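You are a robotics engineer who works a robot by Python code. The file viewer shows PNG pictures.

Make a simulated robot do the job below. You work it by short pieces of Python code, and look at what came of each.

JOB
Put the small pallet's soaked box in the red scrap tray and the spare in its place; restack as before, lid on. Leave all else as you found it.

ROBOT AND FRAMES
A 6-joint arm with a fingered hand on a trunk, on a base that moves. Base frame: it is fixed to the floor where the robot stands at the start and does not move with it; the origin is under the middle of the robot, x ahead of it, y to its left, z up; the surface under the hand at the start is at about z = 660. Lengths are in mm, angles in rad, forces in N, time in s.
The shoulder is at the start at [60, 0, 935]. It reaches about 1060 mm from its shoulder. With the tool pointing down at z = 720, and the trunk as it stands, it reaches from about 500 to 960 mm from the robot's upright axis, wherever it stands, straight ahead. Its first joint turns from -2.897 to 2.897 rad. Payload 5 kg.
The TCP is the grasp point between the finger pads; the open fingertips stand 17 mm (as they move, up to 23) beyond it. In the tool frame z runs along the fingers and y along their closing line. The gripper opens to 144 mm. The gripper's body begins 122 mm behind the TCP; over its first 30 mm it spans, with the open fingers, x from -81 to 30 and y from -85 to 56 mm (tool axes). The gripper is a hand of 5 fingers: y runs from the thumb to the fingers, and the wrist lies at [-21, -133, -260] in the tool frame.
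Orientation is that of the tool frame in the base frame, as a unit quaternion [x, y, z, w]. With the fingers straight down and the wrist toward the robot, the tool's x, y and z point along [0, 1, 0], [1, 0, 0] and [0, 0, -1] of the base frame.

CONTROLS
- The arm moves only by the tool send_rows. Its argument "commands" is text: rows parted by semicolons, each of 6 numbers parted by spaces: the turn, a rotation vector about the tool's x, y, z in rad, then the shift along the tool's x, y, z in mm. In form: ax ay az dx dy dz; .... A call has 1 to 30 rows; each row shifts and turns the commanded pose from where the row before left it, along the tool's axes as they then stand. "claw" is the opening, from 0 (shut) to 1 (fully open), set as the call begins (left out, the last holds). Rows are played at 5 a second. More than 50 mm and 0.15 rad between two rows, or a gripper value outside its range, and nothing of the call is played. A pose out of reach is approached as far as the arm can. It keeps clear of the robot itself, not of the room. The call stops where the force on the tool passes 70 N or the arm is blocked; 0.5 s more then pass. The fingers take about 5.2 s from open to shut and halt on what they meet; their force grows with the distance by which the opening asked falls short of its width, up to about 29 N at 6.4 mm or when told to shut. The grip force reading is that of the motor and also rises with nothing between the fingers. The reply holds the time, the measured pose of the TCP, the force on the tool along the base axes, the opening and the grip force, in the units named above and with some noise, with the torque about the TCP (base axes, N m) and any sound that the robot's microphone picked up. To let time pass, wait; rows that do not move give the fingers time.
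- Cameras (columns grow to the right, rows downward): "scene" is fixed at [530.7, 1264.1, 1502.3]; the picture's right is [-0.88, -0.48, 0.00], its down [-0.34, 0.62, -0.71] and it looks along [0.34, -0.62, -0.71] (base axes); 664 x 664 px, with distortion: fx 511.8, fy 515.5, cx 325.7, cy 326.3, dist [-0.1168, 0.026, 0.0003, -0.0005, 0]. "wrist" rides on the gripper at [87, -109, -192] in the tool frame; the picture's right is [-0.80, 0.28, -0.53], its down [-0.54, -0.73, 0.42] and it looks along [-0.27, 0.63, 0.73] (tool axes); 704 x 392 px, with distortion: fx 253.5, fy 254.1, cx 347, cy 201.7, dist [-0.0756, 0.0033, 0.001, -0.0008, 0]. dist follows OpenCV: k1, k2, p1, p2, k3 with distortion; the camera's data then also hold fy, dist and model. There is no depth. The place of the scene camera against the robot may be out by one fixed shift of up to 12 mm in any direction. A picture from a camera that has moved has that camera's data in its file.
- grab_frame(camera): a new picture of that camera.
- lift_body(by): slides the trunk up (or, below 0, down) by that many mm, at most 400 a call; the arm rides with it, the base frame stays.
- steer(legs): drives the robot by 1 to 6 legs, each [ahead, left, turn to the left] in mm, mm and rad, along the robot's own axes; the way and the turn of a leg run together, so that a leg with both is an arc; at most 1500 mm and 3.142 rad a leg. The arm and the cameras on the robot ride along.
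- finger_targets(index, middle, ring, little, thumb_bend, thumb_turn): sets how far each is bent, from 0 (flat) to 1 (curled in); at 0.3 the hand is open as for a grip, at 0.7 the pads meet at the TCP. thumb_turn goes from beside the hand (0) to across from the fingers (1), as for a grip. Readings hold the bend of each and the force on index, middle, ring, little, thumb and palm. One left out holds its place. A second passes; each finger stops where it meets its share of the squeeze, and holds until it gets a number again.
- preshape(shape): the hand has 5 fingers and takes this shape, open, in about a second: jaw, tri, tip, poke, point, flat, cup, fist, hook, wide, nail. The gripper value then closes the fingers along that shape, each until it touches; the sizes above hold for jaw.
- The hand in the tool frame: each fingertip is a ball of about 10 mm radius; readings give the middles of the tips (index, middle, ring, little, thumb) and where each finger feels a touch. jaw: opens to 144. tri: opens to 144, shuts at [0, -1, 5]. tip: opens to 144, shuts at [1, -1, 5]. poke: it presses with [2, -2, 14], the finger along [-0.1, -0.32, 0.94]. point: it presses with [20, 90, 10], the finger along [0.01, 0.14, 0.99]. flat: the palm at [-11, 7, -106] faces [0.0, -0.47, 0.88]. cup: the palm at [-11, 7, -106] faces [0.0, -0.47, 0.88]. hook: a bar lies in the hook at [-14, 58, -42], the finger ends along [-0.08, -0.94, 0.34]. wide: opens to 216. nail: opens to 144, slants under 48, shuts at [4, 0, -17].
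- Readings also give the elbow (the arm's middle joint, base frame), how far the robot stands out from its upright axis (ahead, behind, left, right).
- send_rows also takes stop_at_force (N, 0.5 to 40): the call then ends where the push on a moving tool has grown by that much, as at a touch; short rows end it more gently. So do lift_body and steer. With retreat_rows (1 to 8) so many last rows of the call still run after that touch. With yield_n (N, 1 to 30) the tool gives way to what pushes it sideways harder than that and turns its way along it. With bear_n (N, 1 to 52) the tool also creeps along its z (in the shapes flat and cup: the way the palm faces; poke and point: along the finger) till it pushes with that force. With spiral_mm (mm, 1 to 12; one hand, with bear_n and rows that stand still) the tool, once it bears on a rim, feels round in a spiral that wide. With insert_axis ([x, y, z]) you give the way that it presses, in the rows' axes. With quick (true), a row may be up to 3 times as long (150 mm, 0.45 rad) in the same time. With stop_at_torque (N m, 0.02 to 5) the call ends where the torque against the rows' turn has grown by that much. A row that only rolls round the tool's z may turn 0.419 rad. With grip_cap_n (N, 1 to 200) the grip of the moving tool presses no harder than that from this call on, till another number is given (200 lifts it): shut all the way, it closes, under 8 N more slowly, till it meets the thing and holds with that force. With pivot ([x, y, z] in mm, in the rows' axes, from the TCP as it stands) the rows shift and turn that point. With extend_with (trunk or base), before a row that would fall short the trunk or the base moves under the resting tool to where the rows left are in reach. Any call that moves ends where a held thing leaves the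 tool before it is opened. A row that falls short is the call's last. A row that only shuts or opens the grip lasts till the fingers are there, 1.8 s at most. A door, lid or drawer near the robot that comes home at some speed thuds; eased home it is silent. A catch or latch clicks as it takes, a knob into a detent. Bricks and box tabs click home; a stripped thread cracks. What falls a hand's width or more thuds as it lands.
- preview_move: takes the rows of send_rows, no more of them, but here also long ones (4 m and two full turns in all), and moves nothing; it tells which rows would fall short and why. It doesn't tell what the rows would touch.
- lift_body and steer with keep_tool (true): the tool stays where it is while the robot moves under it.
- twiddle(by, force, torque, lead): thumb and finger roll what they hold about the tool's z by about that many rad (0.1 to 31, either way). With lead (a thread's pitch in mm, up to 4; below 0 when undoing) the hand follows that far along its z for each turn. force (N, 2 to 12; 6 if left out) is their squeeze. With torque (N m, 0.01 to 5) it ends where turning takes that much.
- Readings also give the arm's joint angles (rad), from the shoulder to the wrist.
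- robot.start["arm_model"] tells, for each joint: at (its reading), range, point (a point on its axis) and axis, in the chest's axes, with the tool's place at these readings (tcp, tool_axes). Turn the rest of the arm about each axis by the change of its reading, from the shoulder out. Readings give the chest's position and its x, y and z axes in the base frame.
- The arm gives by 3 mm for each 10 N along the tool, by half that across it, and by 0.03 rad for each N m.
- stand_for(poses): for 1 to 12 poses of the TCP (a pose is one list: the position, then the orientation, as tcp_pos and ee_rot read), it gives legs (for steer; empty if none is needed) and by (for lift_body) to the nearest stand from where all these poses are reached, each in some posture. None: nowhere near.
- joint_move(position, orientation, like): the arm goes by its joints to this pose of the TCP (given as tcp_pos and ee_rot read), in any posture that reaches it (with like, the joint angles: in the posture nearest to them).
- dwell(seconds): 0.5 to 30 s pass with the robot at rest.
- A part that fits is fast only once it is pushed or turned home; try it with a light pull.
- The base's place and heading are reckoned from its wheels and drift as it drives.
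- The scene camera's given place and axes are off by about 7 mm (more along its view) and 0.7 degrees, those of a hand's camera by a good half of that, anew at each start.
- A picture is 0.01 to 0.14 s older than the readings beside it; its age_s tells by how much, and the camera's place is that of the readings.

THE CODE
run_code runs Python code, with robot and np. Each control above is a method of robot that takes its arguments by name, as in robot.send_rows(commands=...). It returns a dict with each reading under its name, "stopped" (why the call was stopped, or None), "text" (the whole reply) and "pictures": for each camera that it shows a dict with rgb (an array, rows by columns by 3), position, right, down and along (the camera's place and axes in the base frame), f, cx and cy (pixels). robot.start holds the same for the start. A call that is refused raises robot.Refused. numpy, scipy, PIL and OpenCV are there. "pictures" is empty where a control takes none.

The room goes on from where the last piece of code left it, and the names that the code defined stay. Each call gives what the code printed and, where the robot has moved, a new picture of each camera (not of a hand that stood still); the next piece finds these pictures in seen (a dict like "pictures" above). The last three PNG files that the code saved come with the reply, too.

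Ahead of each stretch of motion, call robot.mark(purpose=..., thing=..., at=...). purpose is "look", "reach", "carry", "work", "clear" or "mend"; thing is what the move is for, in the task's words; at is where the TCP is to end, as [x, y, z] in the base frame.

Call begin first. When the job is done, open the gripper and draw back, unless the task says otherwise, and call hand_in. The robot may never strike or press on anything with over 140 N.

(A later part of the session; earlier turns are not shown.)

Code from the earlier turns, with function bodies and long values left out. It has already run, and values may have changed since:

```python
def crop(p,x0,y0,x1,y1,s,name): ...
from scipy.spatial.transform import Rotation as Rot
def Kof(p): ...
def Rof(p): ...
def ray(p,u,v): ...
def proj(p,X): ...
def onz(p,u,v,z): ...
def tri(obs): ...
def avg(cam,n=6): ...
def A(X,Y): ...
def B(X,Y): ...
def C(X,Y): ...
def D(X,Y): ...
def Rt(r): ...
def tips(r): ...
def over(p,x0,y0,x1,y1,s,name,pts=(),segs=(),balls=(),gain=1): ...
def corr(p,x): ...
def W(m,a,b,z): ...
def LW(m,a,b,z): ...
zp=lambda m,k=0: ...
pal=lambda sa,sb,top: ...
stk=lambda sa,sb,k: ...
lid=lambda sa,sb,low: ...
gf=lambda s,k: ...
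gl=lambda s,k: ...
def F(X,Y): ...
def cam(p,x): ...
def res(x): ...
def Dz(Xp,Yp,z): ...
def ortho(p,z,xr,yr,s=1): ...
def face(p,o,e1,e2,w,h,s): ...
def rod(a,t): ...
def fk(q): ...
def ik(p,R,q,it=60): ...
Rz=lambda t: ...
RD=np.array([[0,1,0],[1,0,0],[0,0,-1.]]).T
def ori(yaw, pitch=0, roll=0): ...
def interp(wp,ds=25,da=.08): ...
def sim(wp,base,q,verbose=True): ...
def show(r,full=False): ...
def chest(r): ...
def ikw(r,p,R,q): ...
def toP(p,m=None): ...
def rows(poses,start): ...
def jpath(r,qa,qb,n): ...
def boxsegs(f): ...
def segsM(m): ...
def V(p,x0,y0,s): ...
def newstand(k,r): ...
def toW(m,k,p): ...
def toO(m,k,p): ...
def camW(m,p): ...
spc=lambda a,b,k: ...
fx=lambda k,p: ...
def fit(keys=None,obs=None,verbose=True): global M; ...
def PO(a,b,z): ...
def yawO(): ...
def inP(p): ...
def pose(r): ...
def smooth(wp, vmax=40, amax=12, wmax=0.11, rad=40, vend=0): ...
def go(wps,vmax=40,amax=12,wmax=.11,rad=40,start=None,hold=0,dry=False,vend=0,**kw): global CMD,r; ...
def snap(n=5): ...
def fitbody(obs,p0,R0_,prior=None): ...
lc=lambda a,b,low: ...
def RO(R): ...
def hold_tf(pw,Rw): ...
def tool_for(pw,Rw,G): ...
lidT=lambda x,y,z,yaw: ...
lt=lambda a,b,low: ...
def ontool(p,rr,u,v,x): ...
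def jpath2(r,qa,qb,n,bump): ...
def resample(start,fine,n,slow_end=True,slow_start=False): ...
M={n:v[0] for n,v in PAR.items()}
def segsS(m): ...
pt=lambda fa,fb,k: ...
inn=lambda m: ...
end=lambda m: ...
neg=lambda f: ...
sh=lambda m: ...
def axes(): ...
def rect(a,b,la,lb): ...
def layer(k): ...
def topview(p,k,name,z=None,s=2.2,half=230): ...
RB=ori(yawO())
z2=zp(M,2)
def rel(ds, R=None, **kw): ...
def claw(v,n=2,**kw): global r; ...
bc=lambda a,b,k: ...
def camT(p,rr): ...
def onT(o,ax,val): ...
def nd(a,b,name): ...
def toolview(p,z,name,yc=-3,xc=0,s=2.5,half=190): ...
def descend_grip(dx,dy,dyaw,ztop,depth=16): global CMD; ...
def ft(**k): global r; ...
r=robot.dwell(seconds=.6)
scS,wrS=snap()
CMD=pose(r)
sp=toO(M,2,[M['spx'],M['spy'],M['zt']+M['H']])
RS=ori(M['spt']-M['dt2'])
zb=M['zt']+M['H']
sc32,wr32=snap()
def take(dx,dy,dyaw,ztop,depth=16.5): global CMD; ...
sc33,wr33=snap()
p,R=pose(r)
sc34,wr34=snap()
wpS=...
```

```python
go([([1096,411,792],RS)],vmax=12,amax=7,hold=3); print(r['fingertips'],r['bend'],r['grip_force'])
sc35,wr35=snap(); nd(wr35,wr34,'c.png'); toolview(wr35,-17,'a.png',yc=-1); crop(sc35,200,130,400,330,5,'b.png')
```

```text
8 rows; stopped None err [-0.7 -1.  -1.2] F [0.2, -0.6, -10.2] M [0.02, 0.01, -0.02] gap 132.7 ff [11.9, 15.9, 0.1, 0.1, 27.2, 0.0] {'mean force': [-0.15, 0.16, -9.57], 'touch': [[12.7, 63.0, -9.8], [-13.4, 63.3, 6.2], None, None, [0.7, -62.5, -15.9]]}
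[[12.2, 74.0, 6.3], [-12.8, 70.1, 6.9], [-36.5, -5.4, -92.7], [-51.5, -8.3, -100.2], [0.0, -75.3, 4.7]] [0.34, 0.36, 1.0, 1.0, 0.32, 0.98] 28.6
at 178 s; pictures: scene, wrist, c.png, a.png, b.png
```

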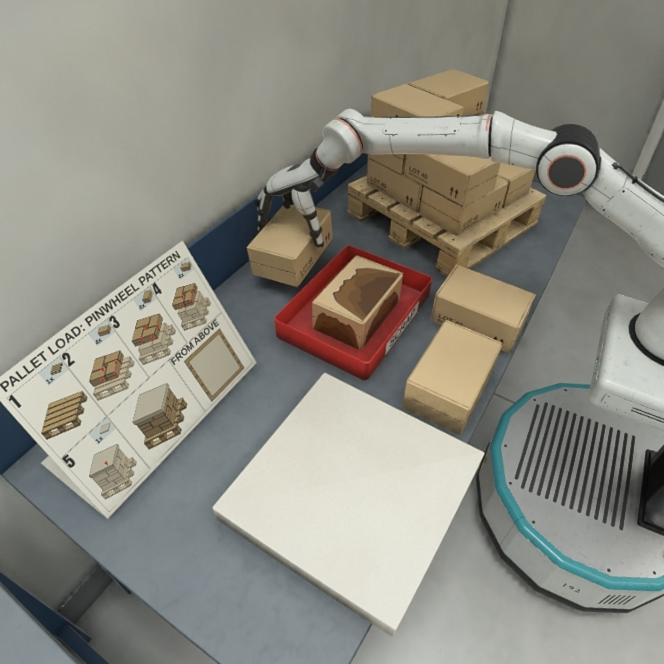

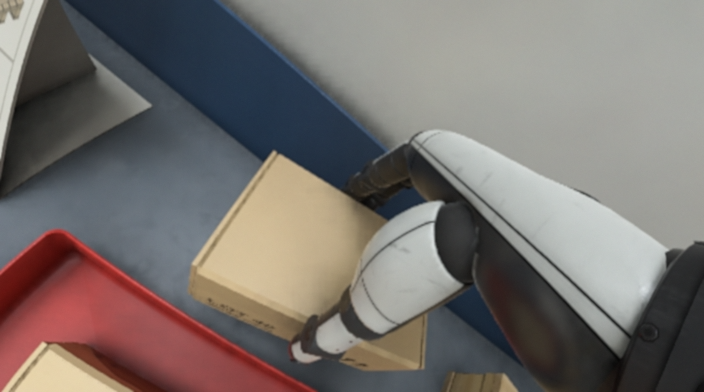

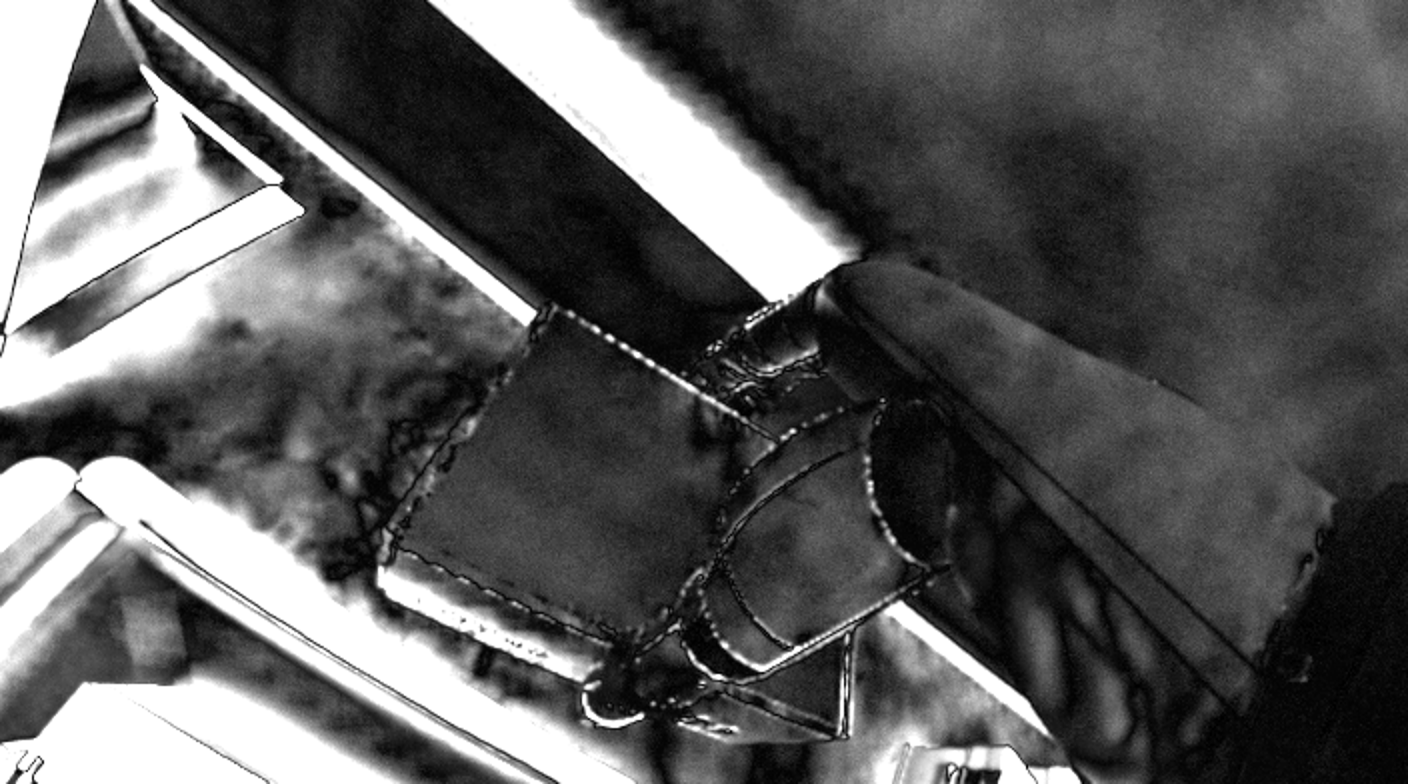

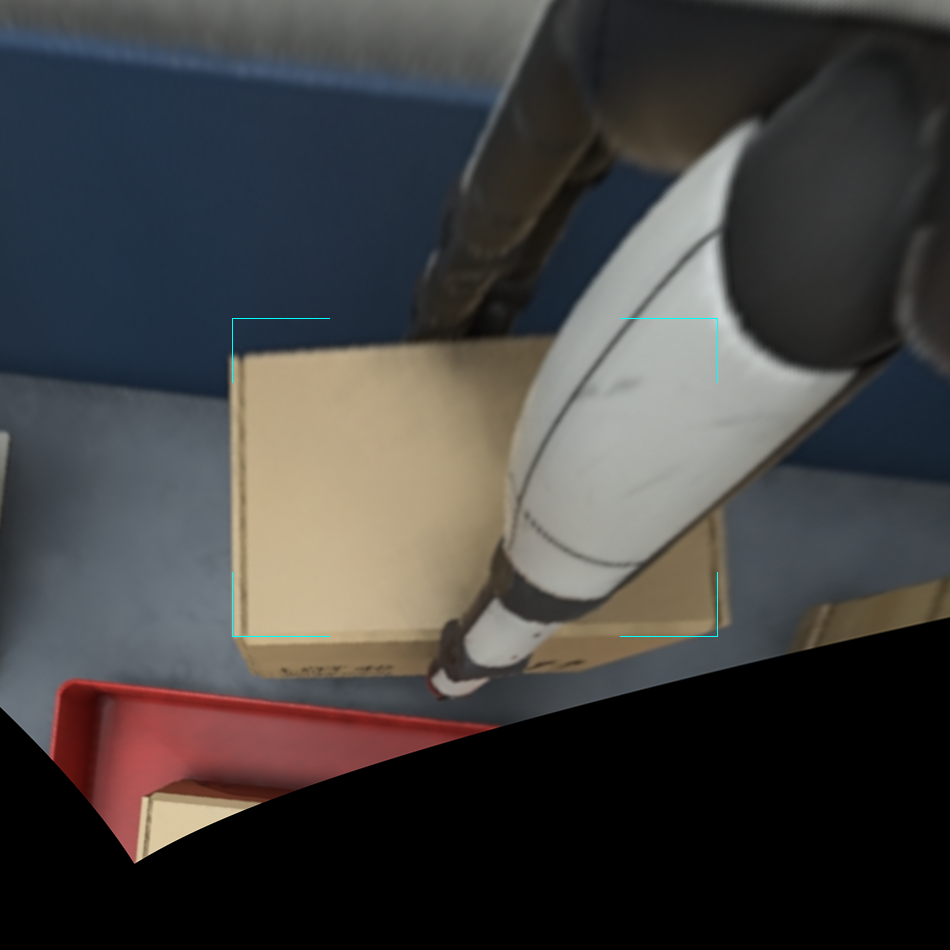

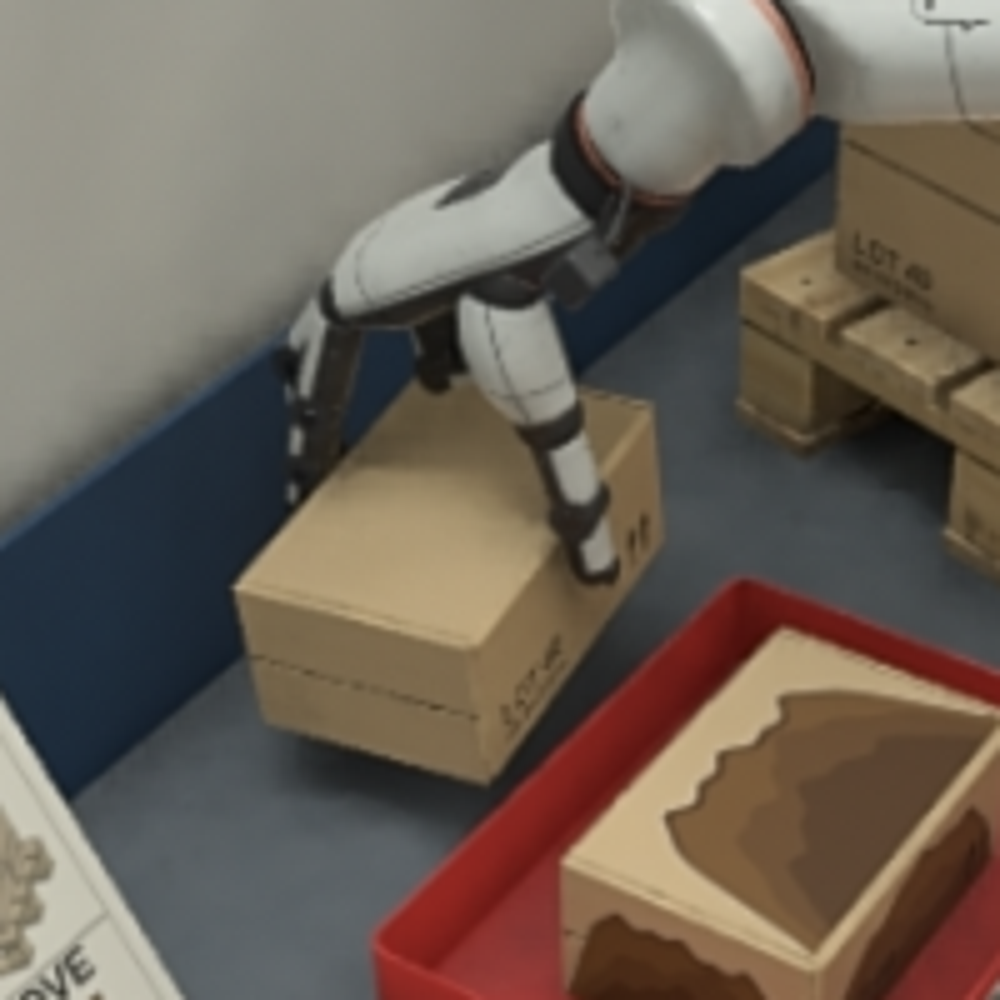

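```python
# box axes (a,b,up) in the tool frame
def Gbox(x,y,z,yaw=0,pitch=0,roll=0): return (np.array([x,y,z],float),RD.T@Rz(np.radians(yaw))@rod([0,1,0],np.radians(pitch))@rod([1,0,0],-np.radians(roll)))
GS=Gbox(0,.3,-13.5,.5,2.6,4)
boxT=lambda a,b,z,G,dy=0:tool_for(W(M,a,b,z),Rz(M['th']+dy),G)
go([([1085,411,820],RS),([1045,415,870],RS),([900,420,975],ori(-.1)),boxT(-160,330,1052,GS),boxT(-160,-64,1052,GS),boxT(-146,-82,1022,GS),boxT(-141,-79,z2+17,GS)],vmax=38,amax=6,rad=30)
sc36,wr36=snap(); r36=r; toolview(wr36,-17,'a.png',yc=-1); topview(wr36,2,'b.png'); crop(sc36,400,40,600,240,5,'c.png')
```

```text
30 rows; stopped None err [-0.  -0.2 -0.2] F [0.3, -1.0, -9.9] M [0.0, -0.03, 0.0] gap 132.6 ff [13.0, 15.6, 0.1, 0.0, 28.4, 0.1] {'touch': [[13.2, 63.3, -9.4], [-13.6, 63.0, 6.8], None, None, [-0.2, -63.8, -16.7]]}
at 185 s; pictures: scene, wrist, a.png, b.png, c.png
```

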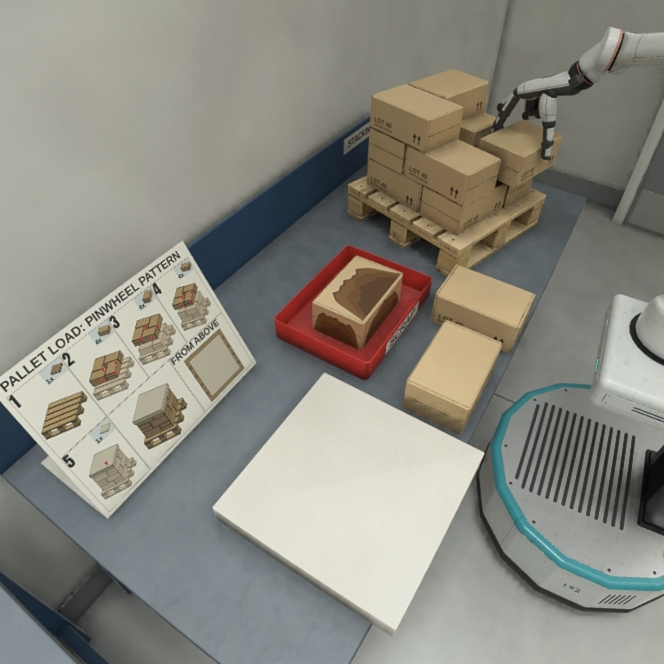

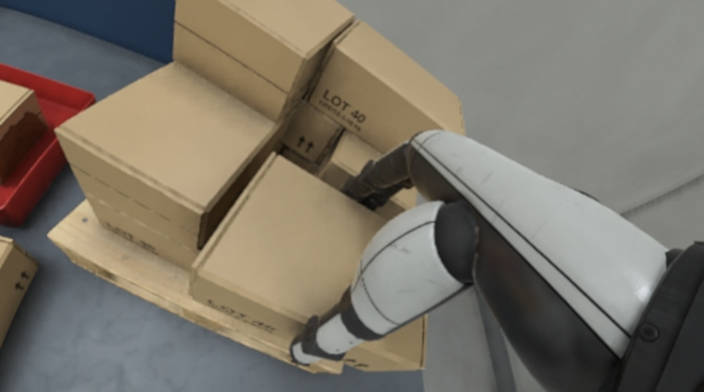

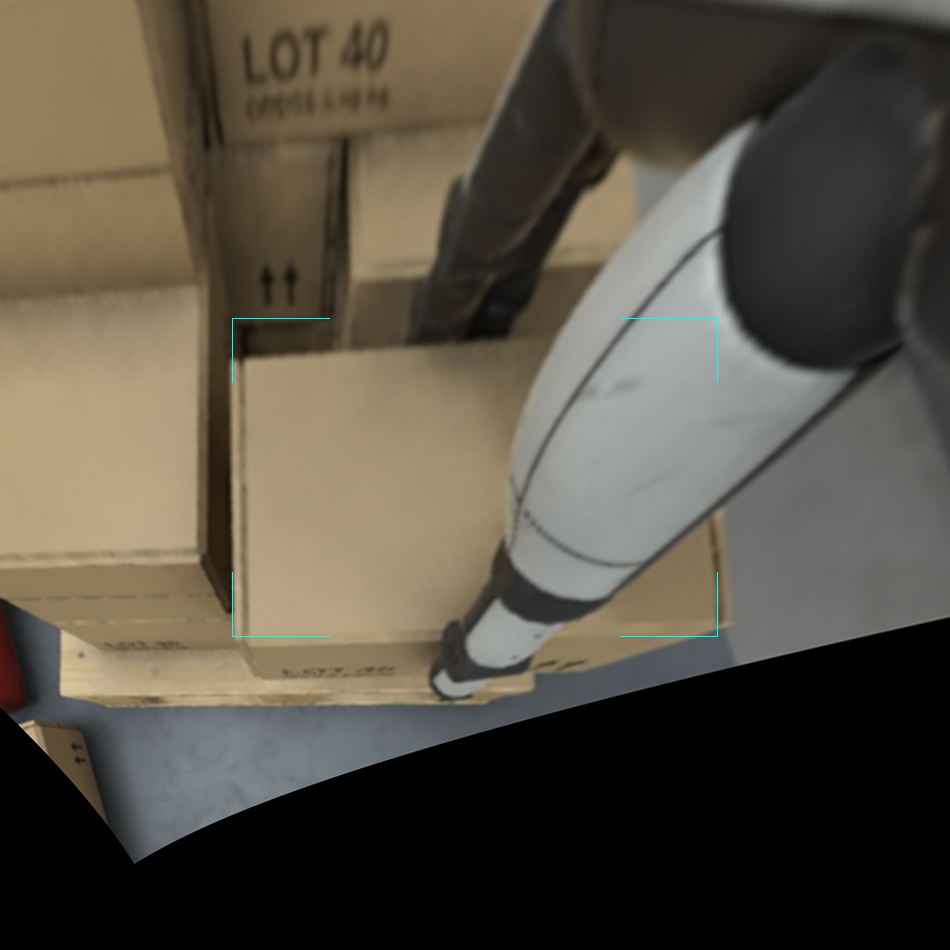

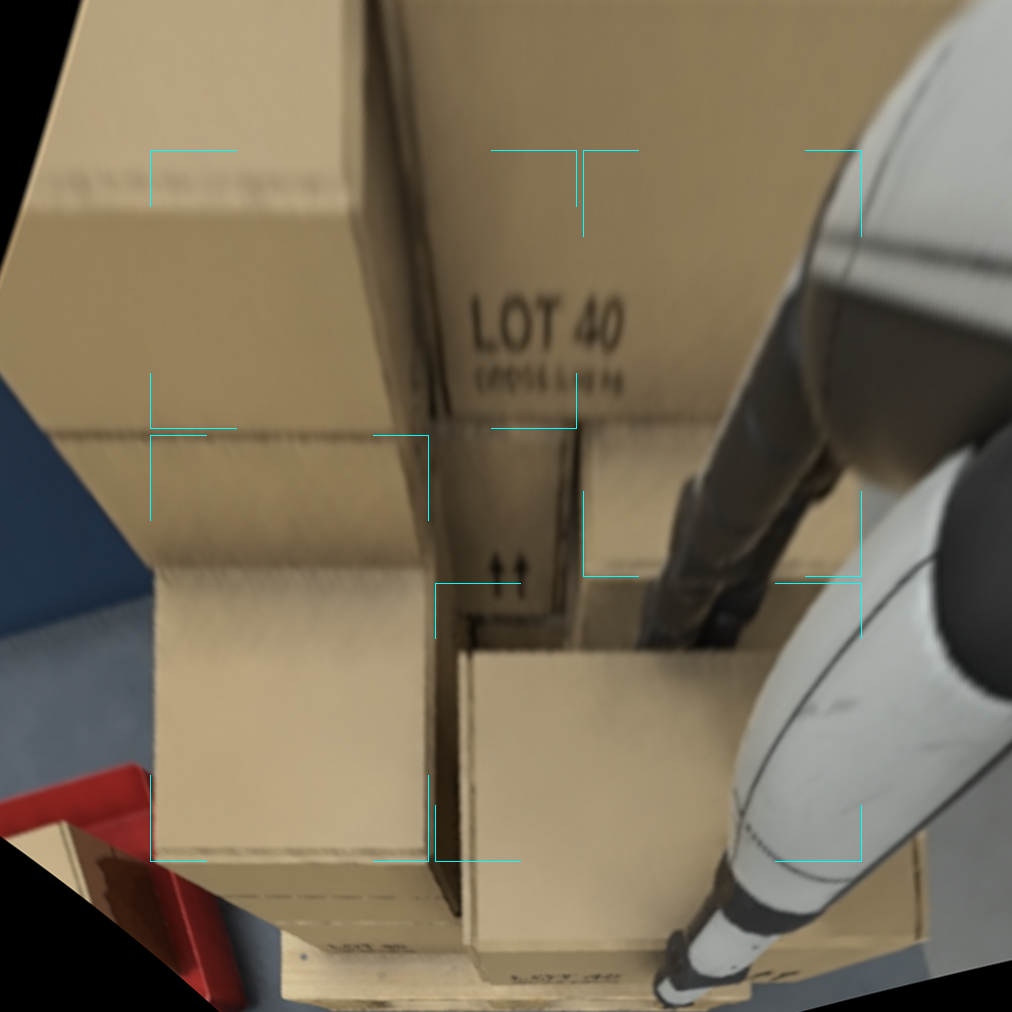

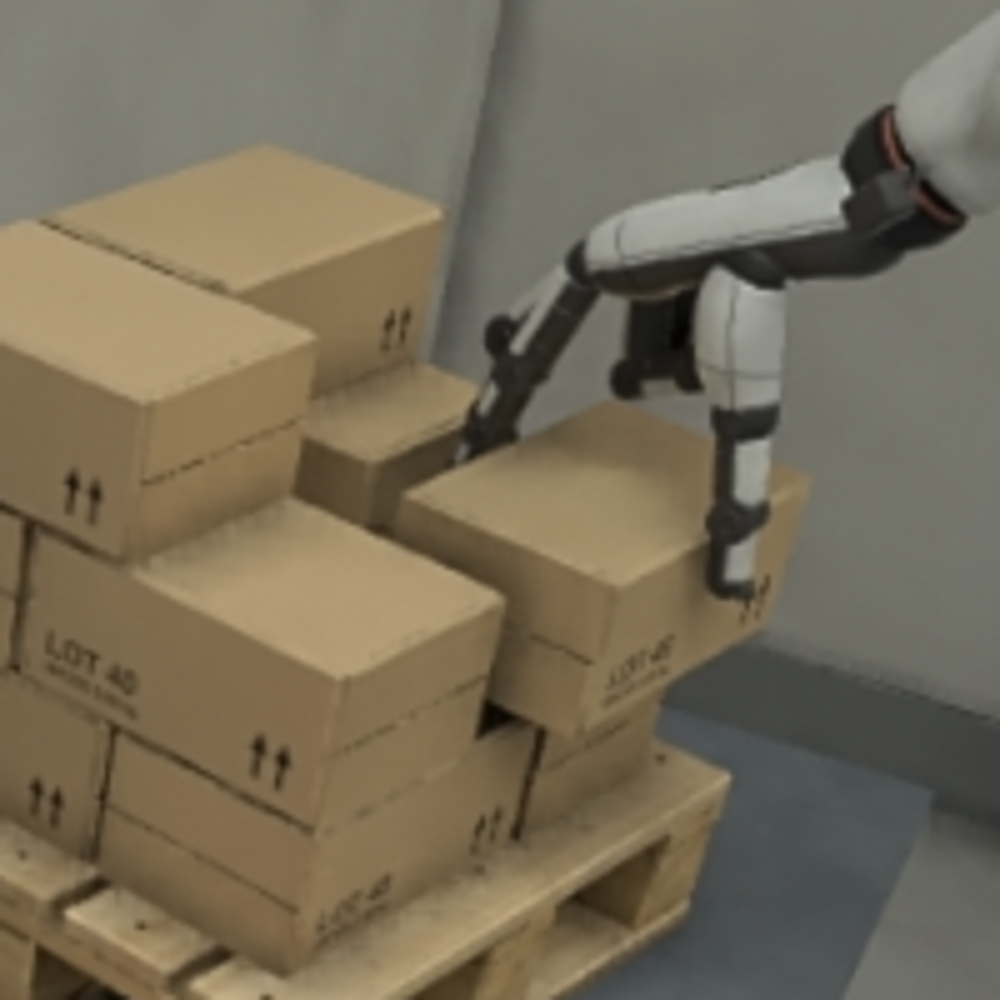

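```python
CMD=pose(r)
rel([(3,11.5,-12),(3,11.5,-20)],vmax=3,amax=2,rad=3,stop_at_force=13,hold=2); print(inP(r['tcp_pos']))
sc37,wr37=snap(); topview(wr37,2,'a.png')
assert r['stopped'] or r['mean force'][2]>-7
claw(1.0,1)
q=inP(r['tcp_pos'])
robot.mark(purpose='reach',thing='spare box',at=PO(q[0]+3,-5,z2-12).tolist())
go([(PO(q[0]+2.5,q[1]+2,z2-7),RB),(PO(q[0]+2.5,-9,z2-7),RB),(PO(q[0]+2.5,-4,z2-11),RB)],vmax=5,amax=3,wmax=.03,rad=3,stop_at_force=3); print(inP(r['tcp_pos']),r['fingertips'])
sc38,wr38=snap(); topview(wr38,2,'b.png'); crop(sc38,400,40,600,240,5,'c.png')
```

```text
12 rows; stopped None err [ 0.1 -0.   4.6] F [-2.6, -0.8, -2.3] M [-0.12, -0.31, 0.07] gap 132.1 ff [12.5, 14.0, 0.0, 0.0, 27.7, 0.0] {'mean force': [-2.13, 0.13, -2.32], 'touch': [[12.3, 61.6, -8.4], [-12.8, 62.4, 7.2], None, None, [1.0, -64.7, -16.8]]}
[-137.5  -66.7  917.8]
claw 1.0 tcp [-136.4  -66.1  918.5] gap 140.4 grip 0.0 ff [5.2, 0.0, 0.0, 0.0, 2.6, 0.0] meanF [1.66, -0.69, -0.63] M [-0.02, -0.04, -0.02] touch [[12.2, 62.0, -7.3], None, None, None, [2.8, -66.8, -15.3]] None
17 rows; stopped stopped in row 2: the force on the tool changed by as much as was asked; the commanded pose now lies on the row's line, as far along as the tool got err [-24.7 -56.5   0. ] F [0.0, -0.4, 2.8] M [0.04, -0.01, -0.02] gap 135.8 ff [5.3, 0.0, 0.1, 0.0, 5.4, 0.0] {'touch': [[12.0, 60.4, -6.6], None, None, None, [1.8, -67.6, -13.8]], 'stopped in row 2': "the force on the tool changed by as much as was asked; the commanded pose now lies on the row's line, as far along as the tool got"}
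[-136.3  -65.6  918.9] [[12.0, 73.9, 6.1], [-13.3, 74.5, 8.2], [-35.4, -5.6, -93.4], [-53.1, -6.9, -100.8], [0.9, -80.8, 2.7]]
at 192 s; pictures: scene, wrist, a.png, b.png, c.png
```

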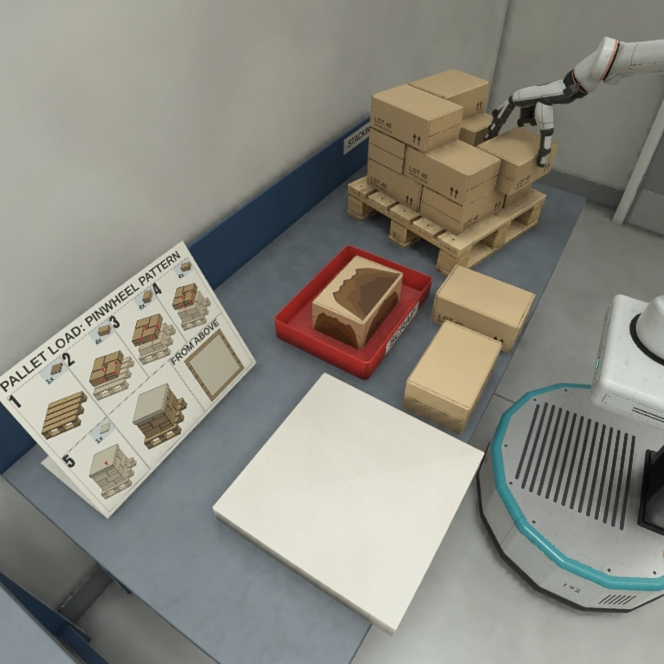

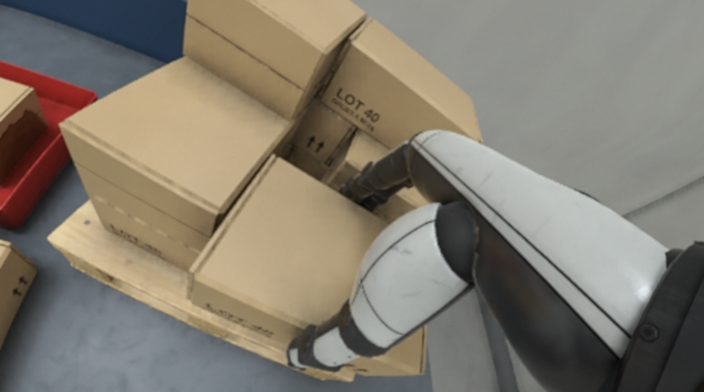

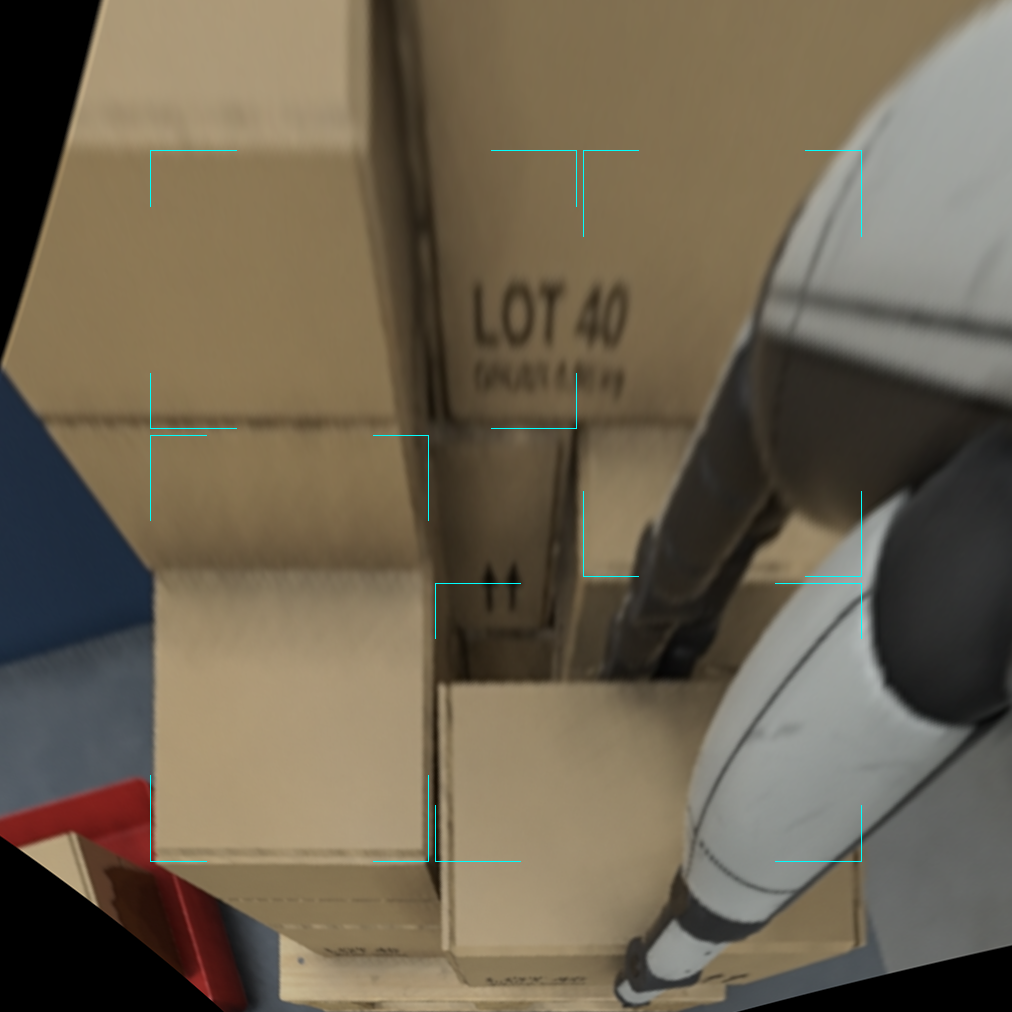

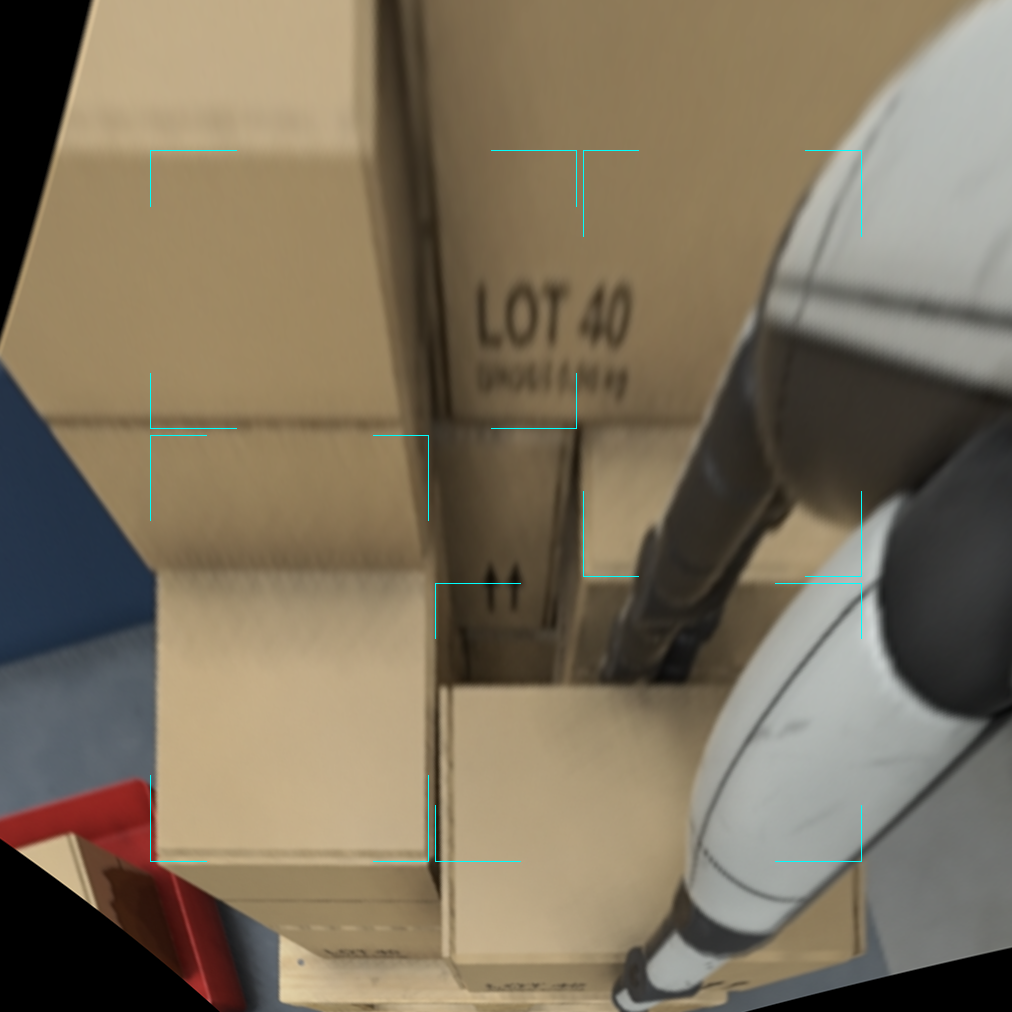

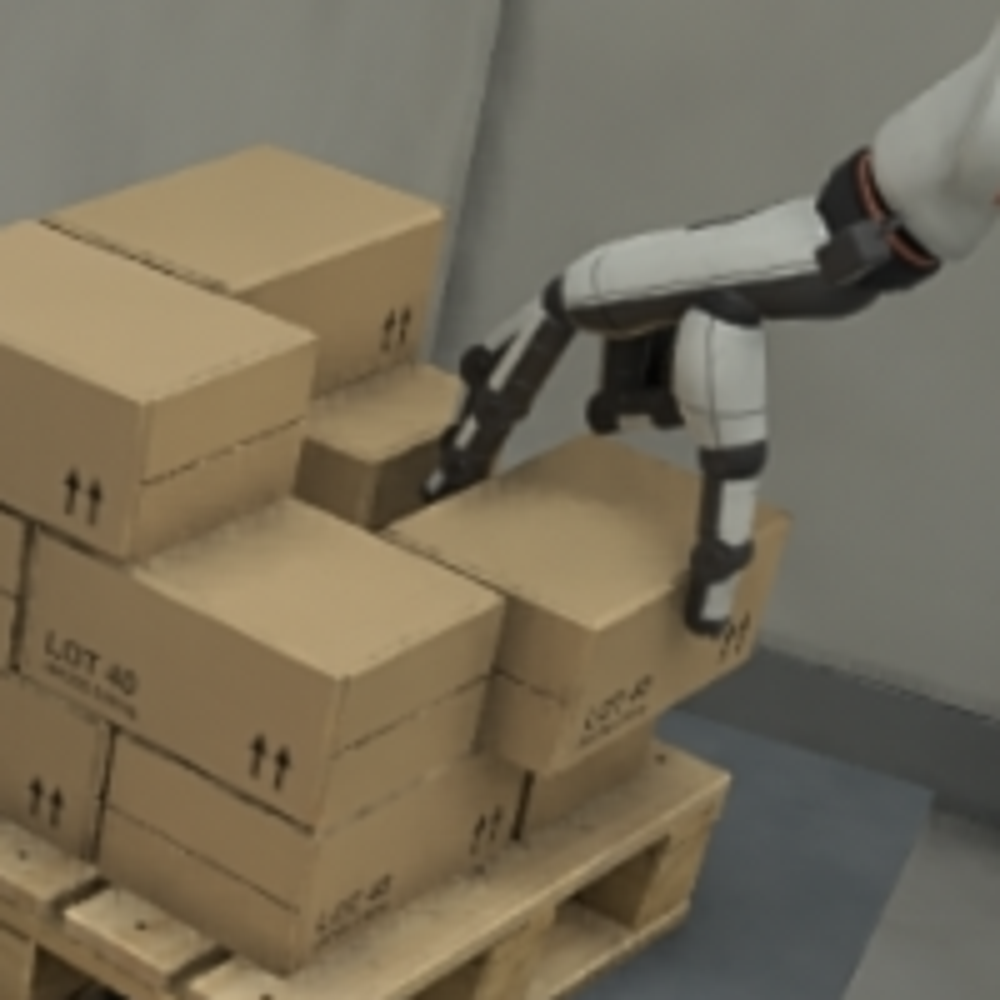

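```python
ft(thumb_bend=.18,middle=.33)
q=inP(r['tcp_pos'])
go([(PO(q[0]+2,q[1]+1,z2-7),RB),(PO(q[0]+2,-9,z2-7),RB),(PO(q[0]+2,-3.5,z2-10),RB)],vmax=5,amax=2,wmax=.03,rad=3,stop_at_force=4); print(inP(r['tcp_pos']),r['fingertips'])
assert r['stopped'] is None
rel([(-1.5,0,0)],vmax=3,amax=3,hold=3,claw=0); print(r['fingertips'],r['bend'],r['grip_force'],inP(r['tcp_pos']))
sc38,wr38=snap(); topview(wr38,2,'b.png'); crop(sc38,400,40,600,240,5,'c.png')
```

```text
ft {'thumb_bend': 0.18, 'middle': 0.33} bend [0.33, 0.33, 1.0, 1.0, 0.17, 0.97] tips [[13.0, 75.9, 6.7], [-14.7, 77.5, 5.8], [0.2, -97.9, -2.8]] ff [0.1, 0.0, 0.0, 0.0, 0.0, 0.0] grip 0.0 F [-0.7, -0.2, -0.5] touch None fingers [-137.   -67.3  918.1]
18 rows; stopped None err [0.1 0.2 0.7] F [-0.1, 0.2, -0.6] M [0.01, 0.03, 0.02] gap 158.0 ff [0.1, 0.1, 0.1, 0.0, 0.0, 0.0] {}
[-135.    -3.3  920.6] [[13.0, 75.9, 6.7], [-14.7, 77.5, 5.8], [-35.4, -5.6, -93.4], [-53.0, -7.7, -100.1], [0.2, -96.1, -2.2]]
4 rows; stopped None err [-1.1  0.  -0.3] F [-4.2, 2.0, 1.7] M [0.09, 0.23, 0.03] gap 127.2 ff [12.6, 12.5, 0.0, 0.0, 29.3, 0.0] {'mean force': [-2.03, 0.84, 0.98], 'touch': [[11.9, 61.0, 3.9], [-11.2, 61.7, 5.9], None, None, [1.6, -66.2, -10.0]]}
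[[11.4, 68.7, 6.5], [-11.5, 69.1, 6.0], [-34.9, -10.1, -83.3], [-51.8, -11.4, -91.9], [-0.2, -76.9, 4.9]] [0.37, 0.37, 0.97, 0.98, 0.32, 0.98] 28.7 [-137.6   -3.9  919.6]
at 200 s; pictures: scene, wrist, b.png, c.png
```

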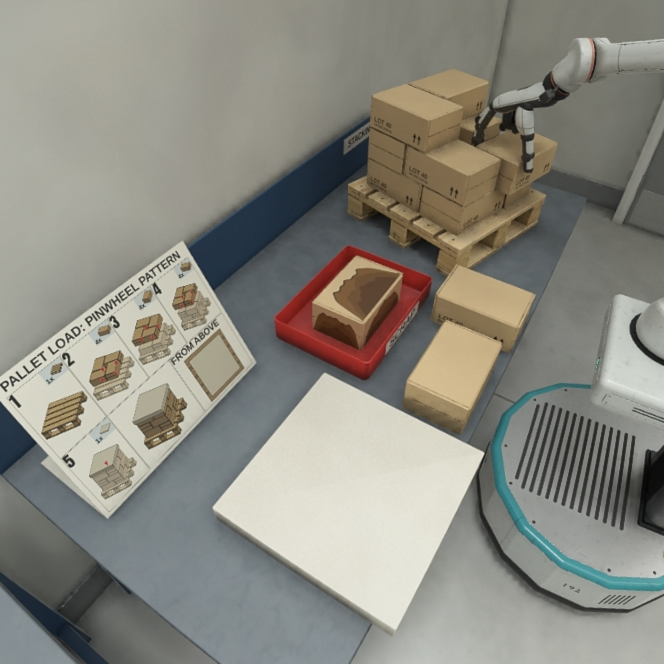

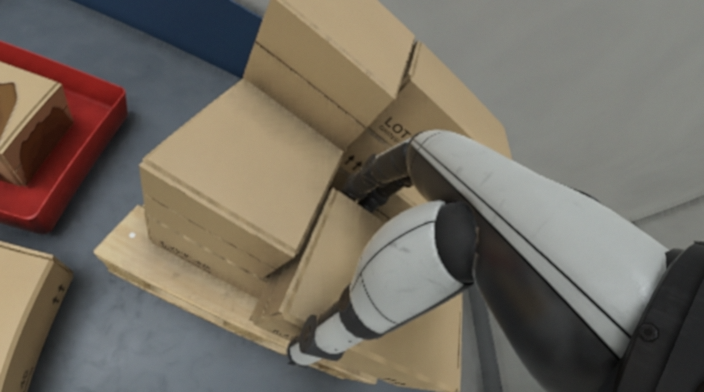

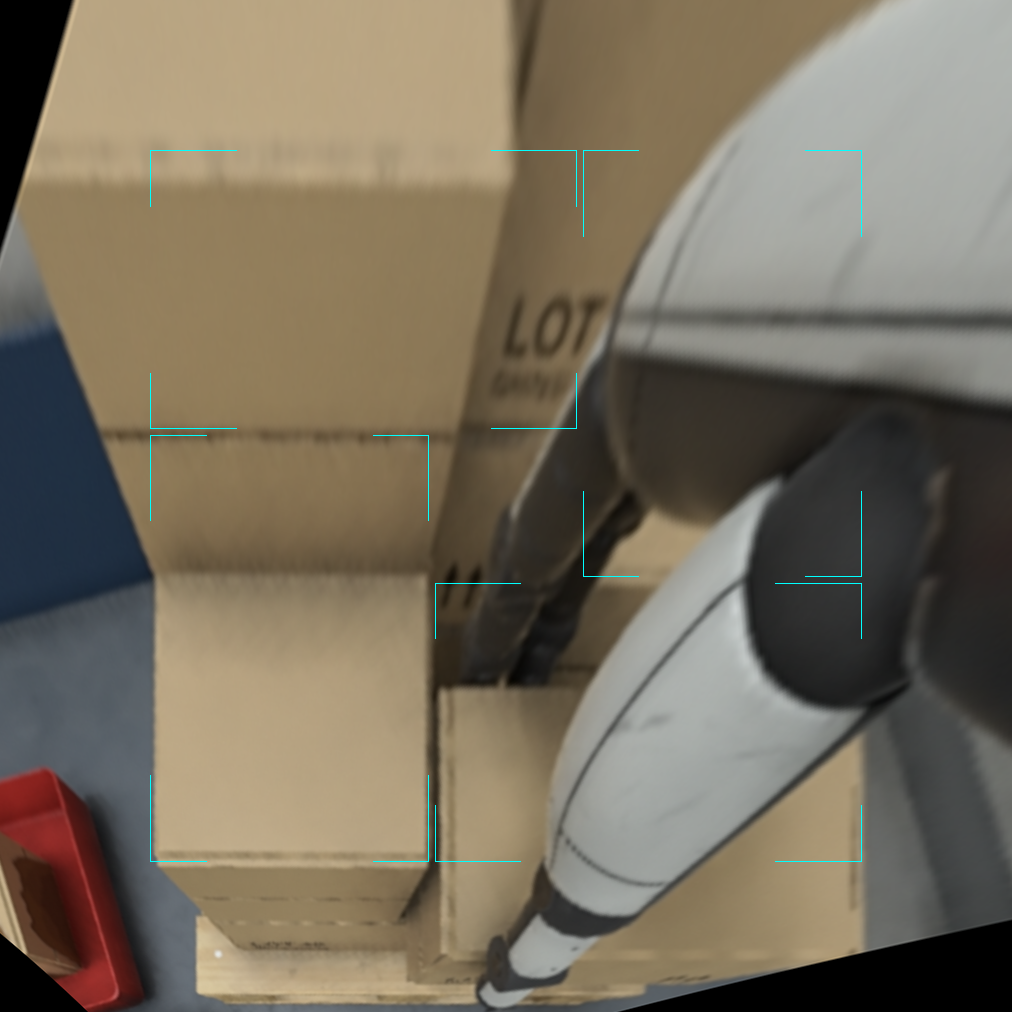

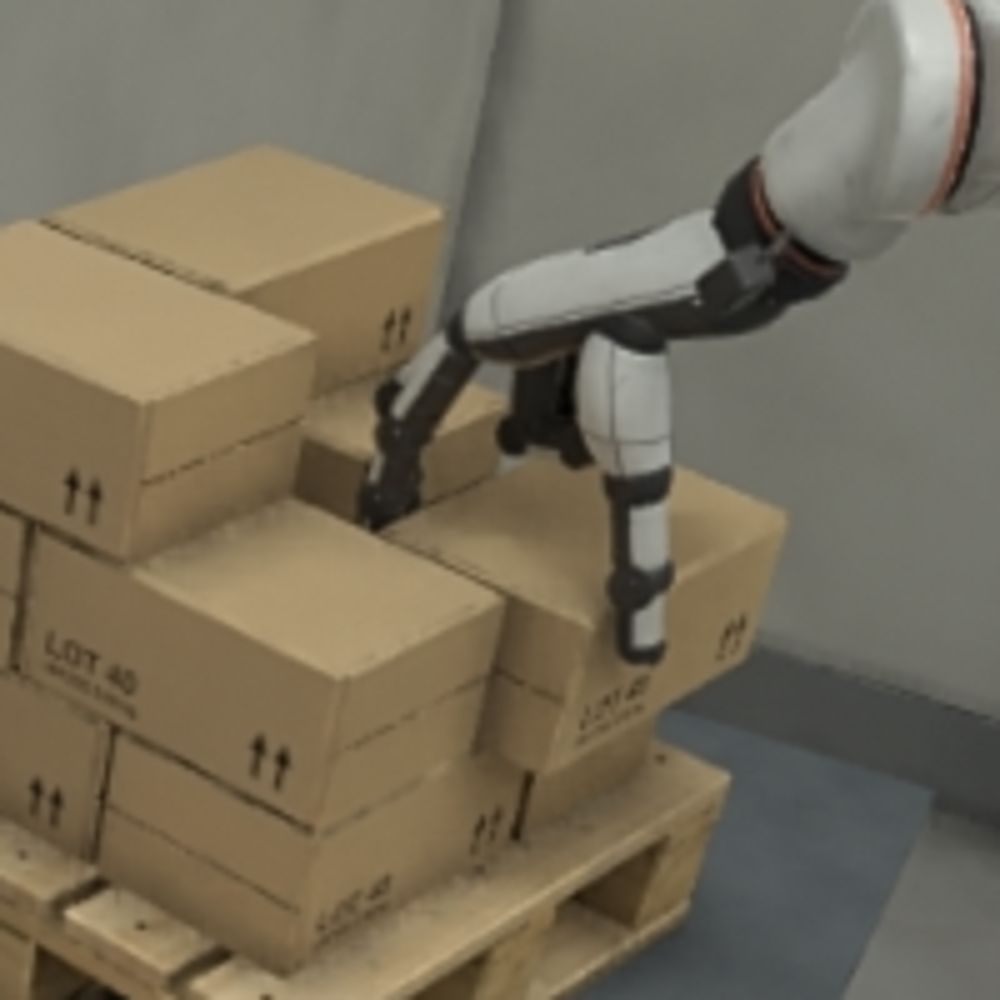

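```python
robot.mark(purpose='work',thing='spare box',at=PO(-95,-4,z2-10).tolist())
CMD=pose(r); p,R=CMD
rel([(8,0,1.5),(43,0,1.5)],R=Rz(.008)@R,vmax=5,amax=2,rad=4,hold=2,stop_at_force=9); print(inP(r['tcp_pos']))
sc39,wr39=snap(); topview(wr39,2,'b.png'); crop(sc39,400,40,600,240,5,'c.png'); crop(scS,400,40,600,240,5,'a.png')
```

```text
13 rows; stopped None err [ 1.5 -0.8 -1.7] F [-2.1, 2.1, -1.0] M [-0.06, -0.03, -0.25] gap 124.8 ff [14.5, 14.3, 0.1, 0.1, 31.3, 0.0] {'mean force': [-2.4, 1.86, -1.55], 'touch': [[11.3, 61.2, 6.5], [-12.2, 61.4, 5.4], None, None, [1.7, -65.5, -10.3]]}
[-92.9  -4.1 919.4]
at 203 s; pictures: scene, wrist, b.png, c.png, a.png
```

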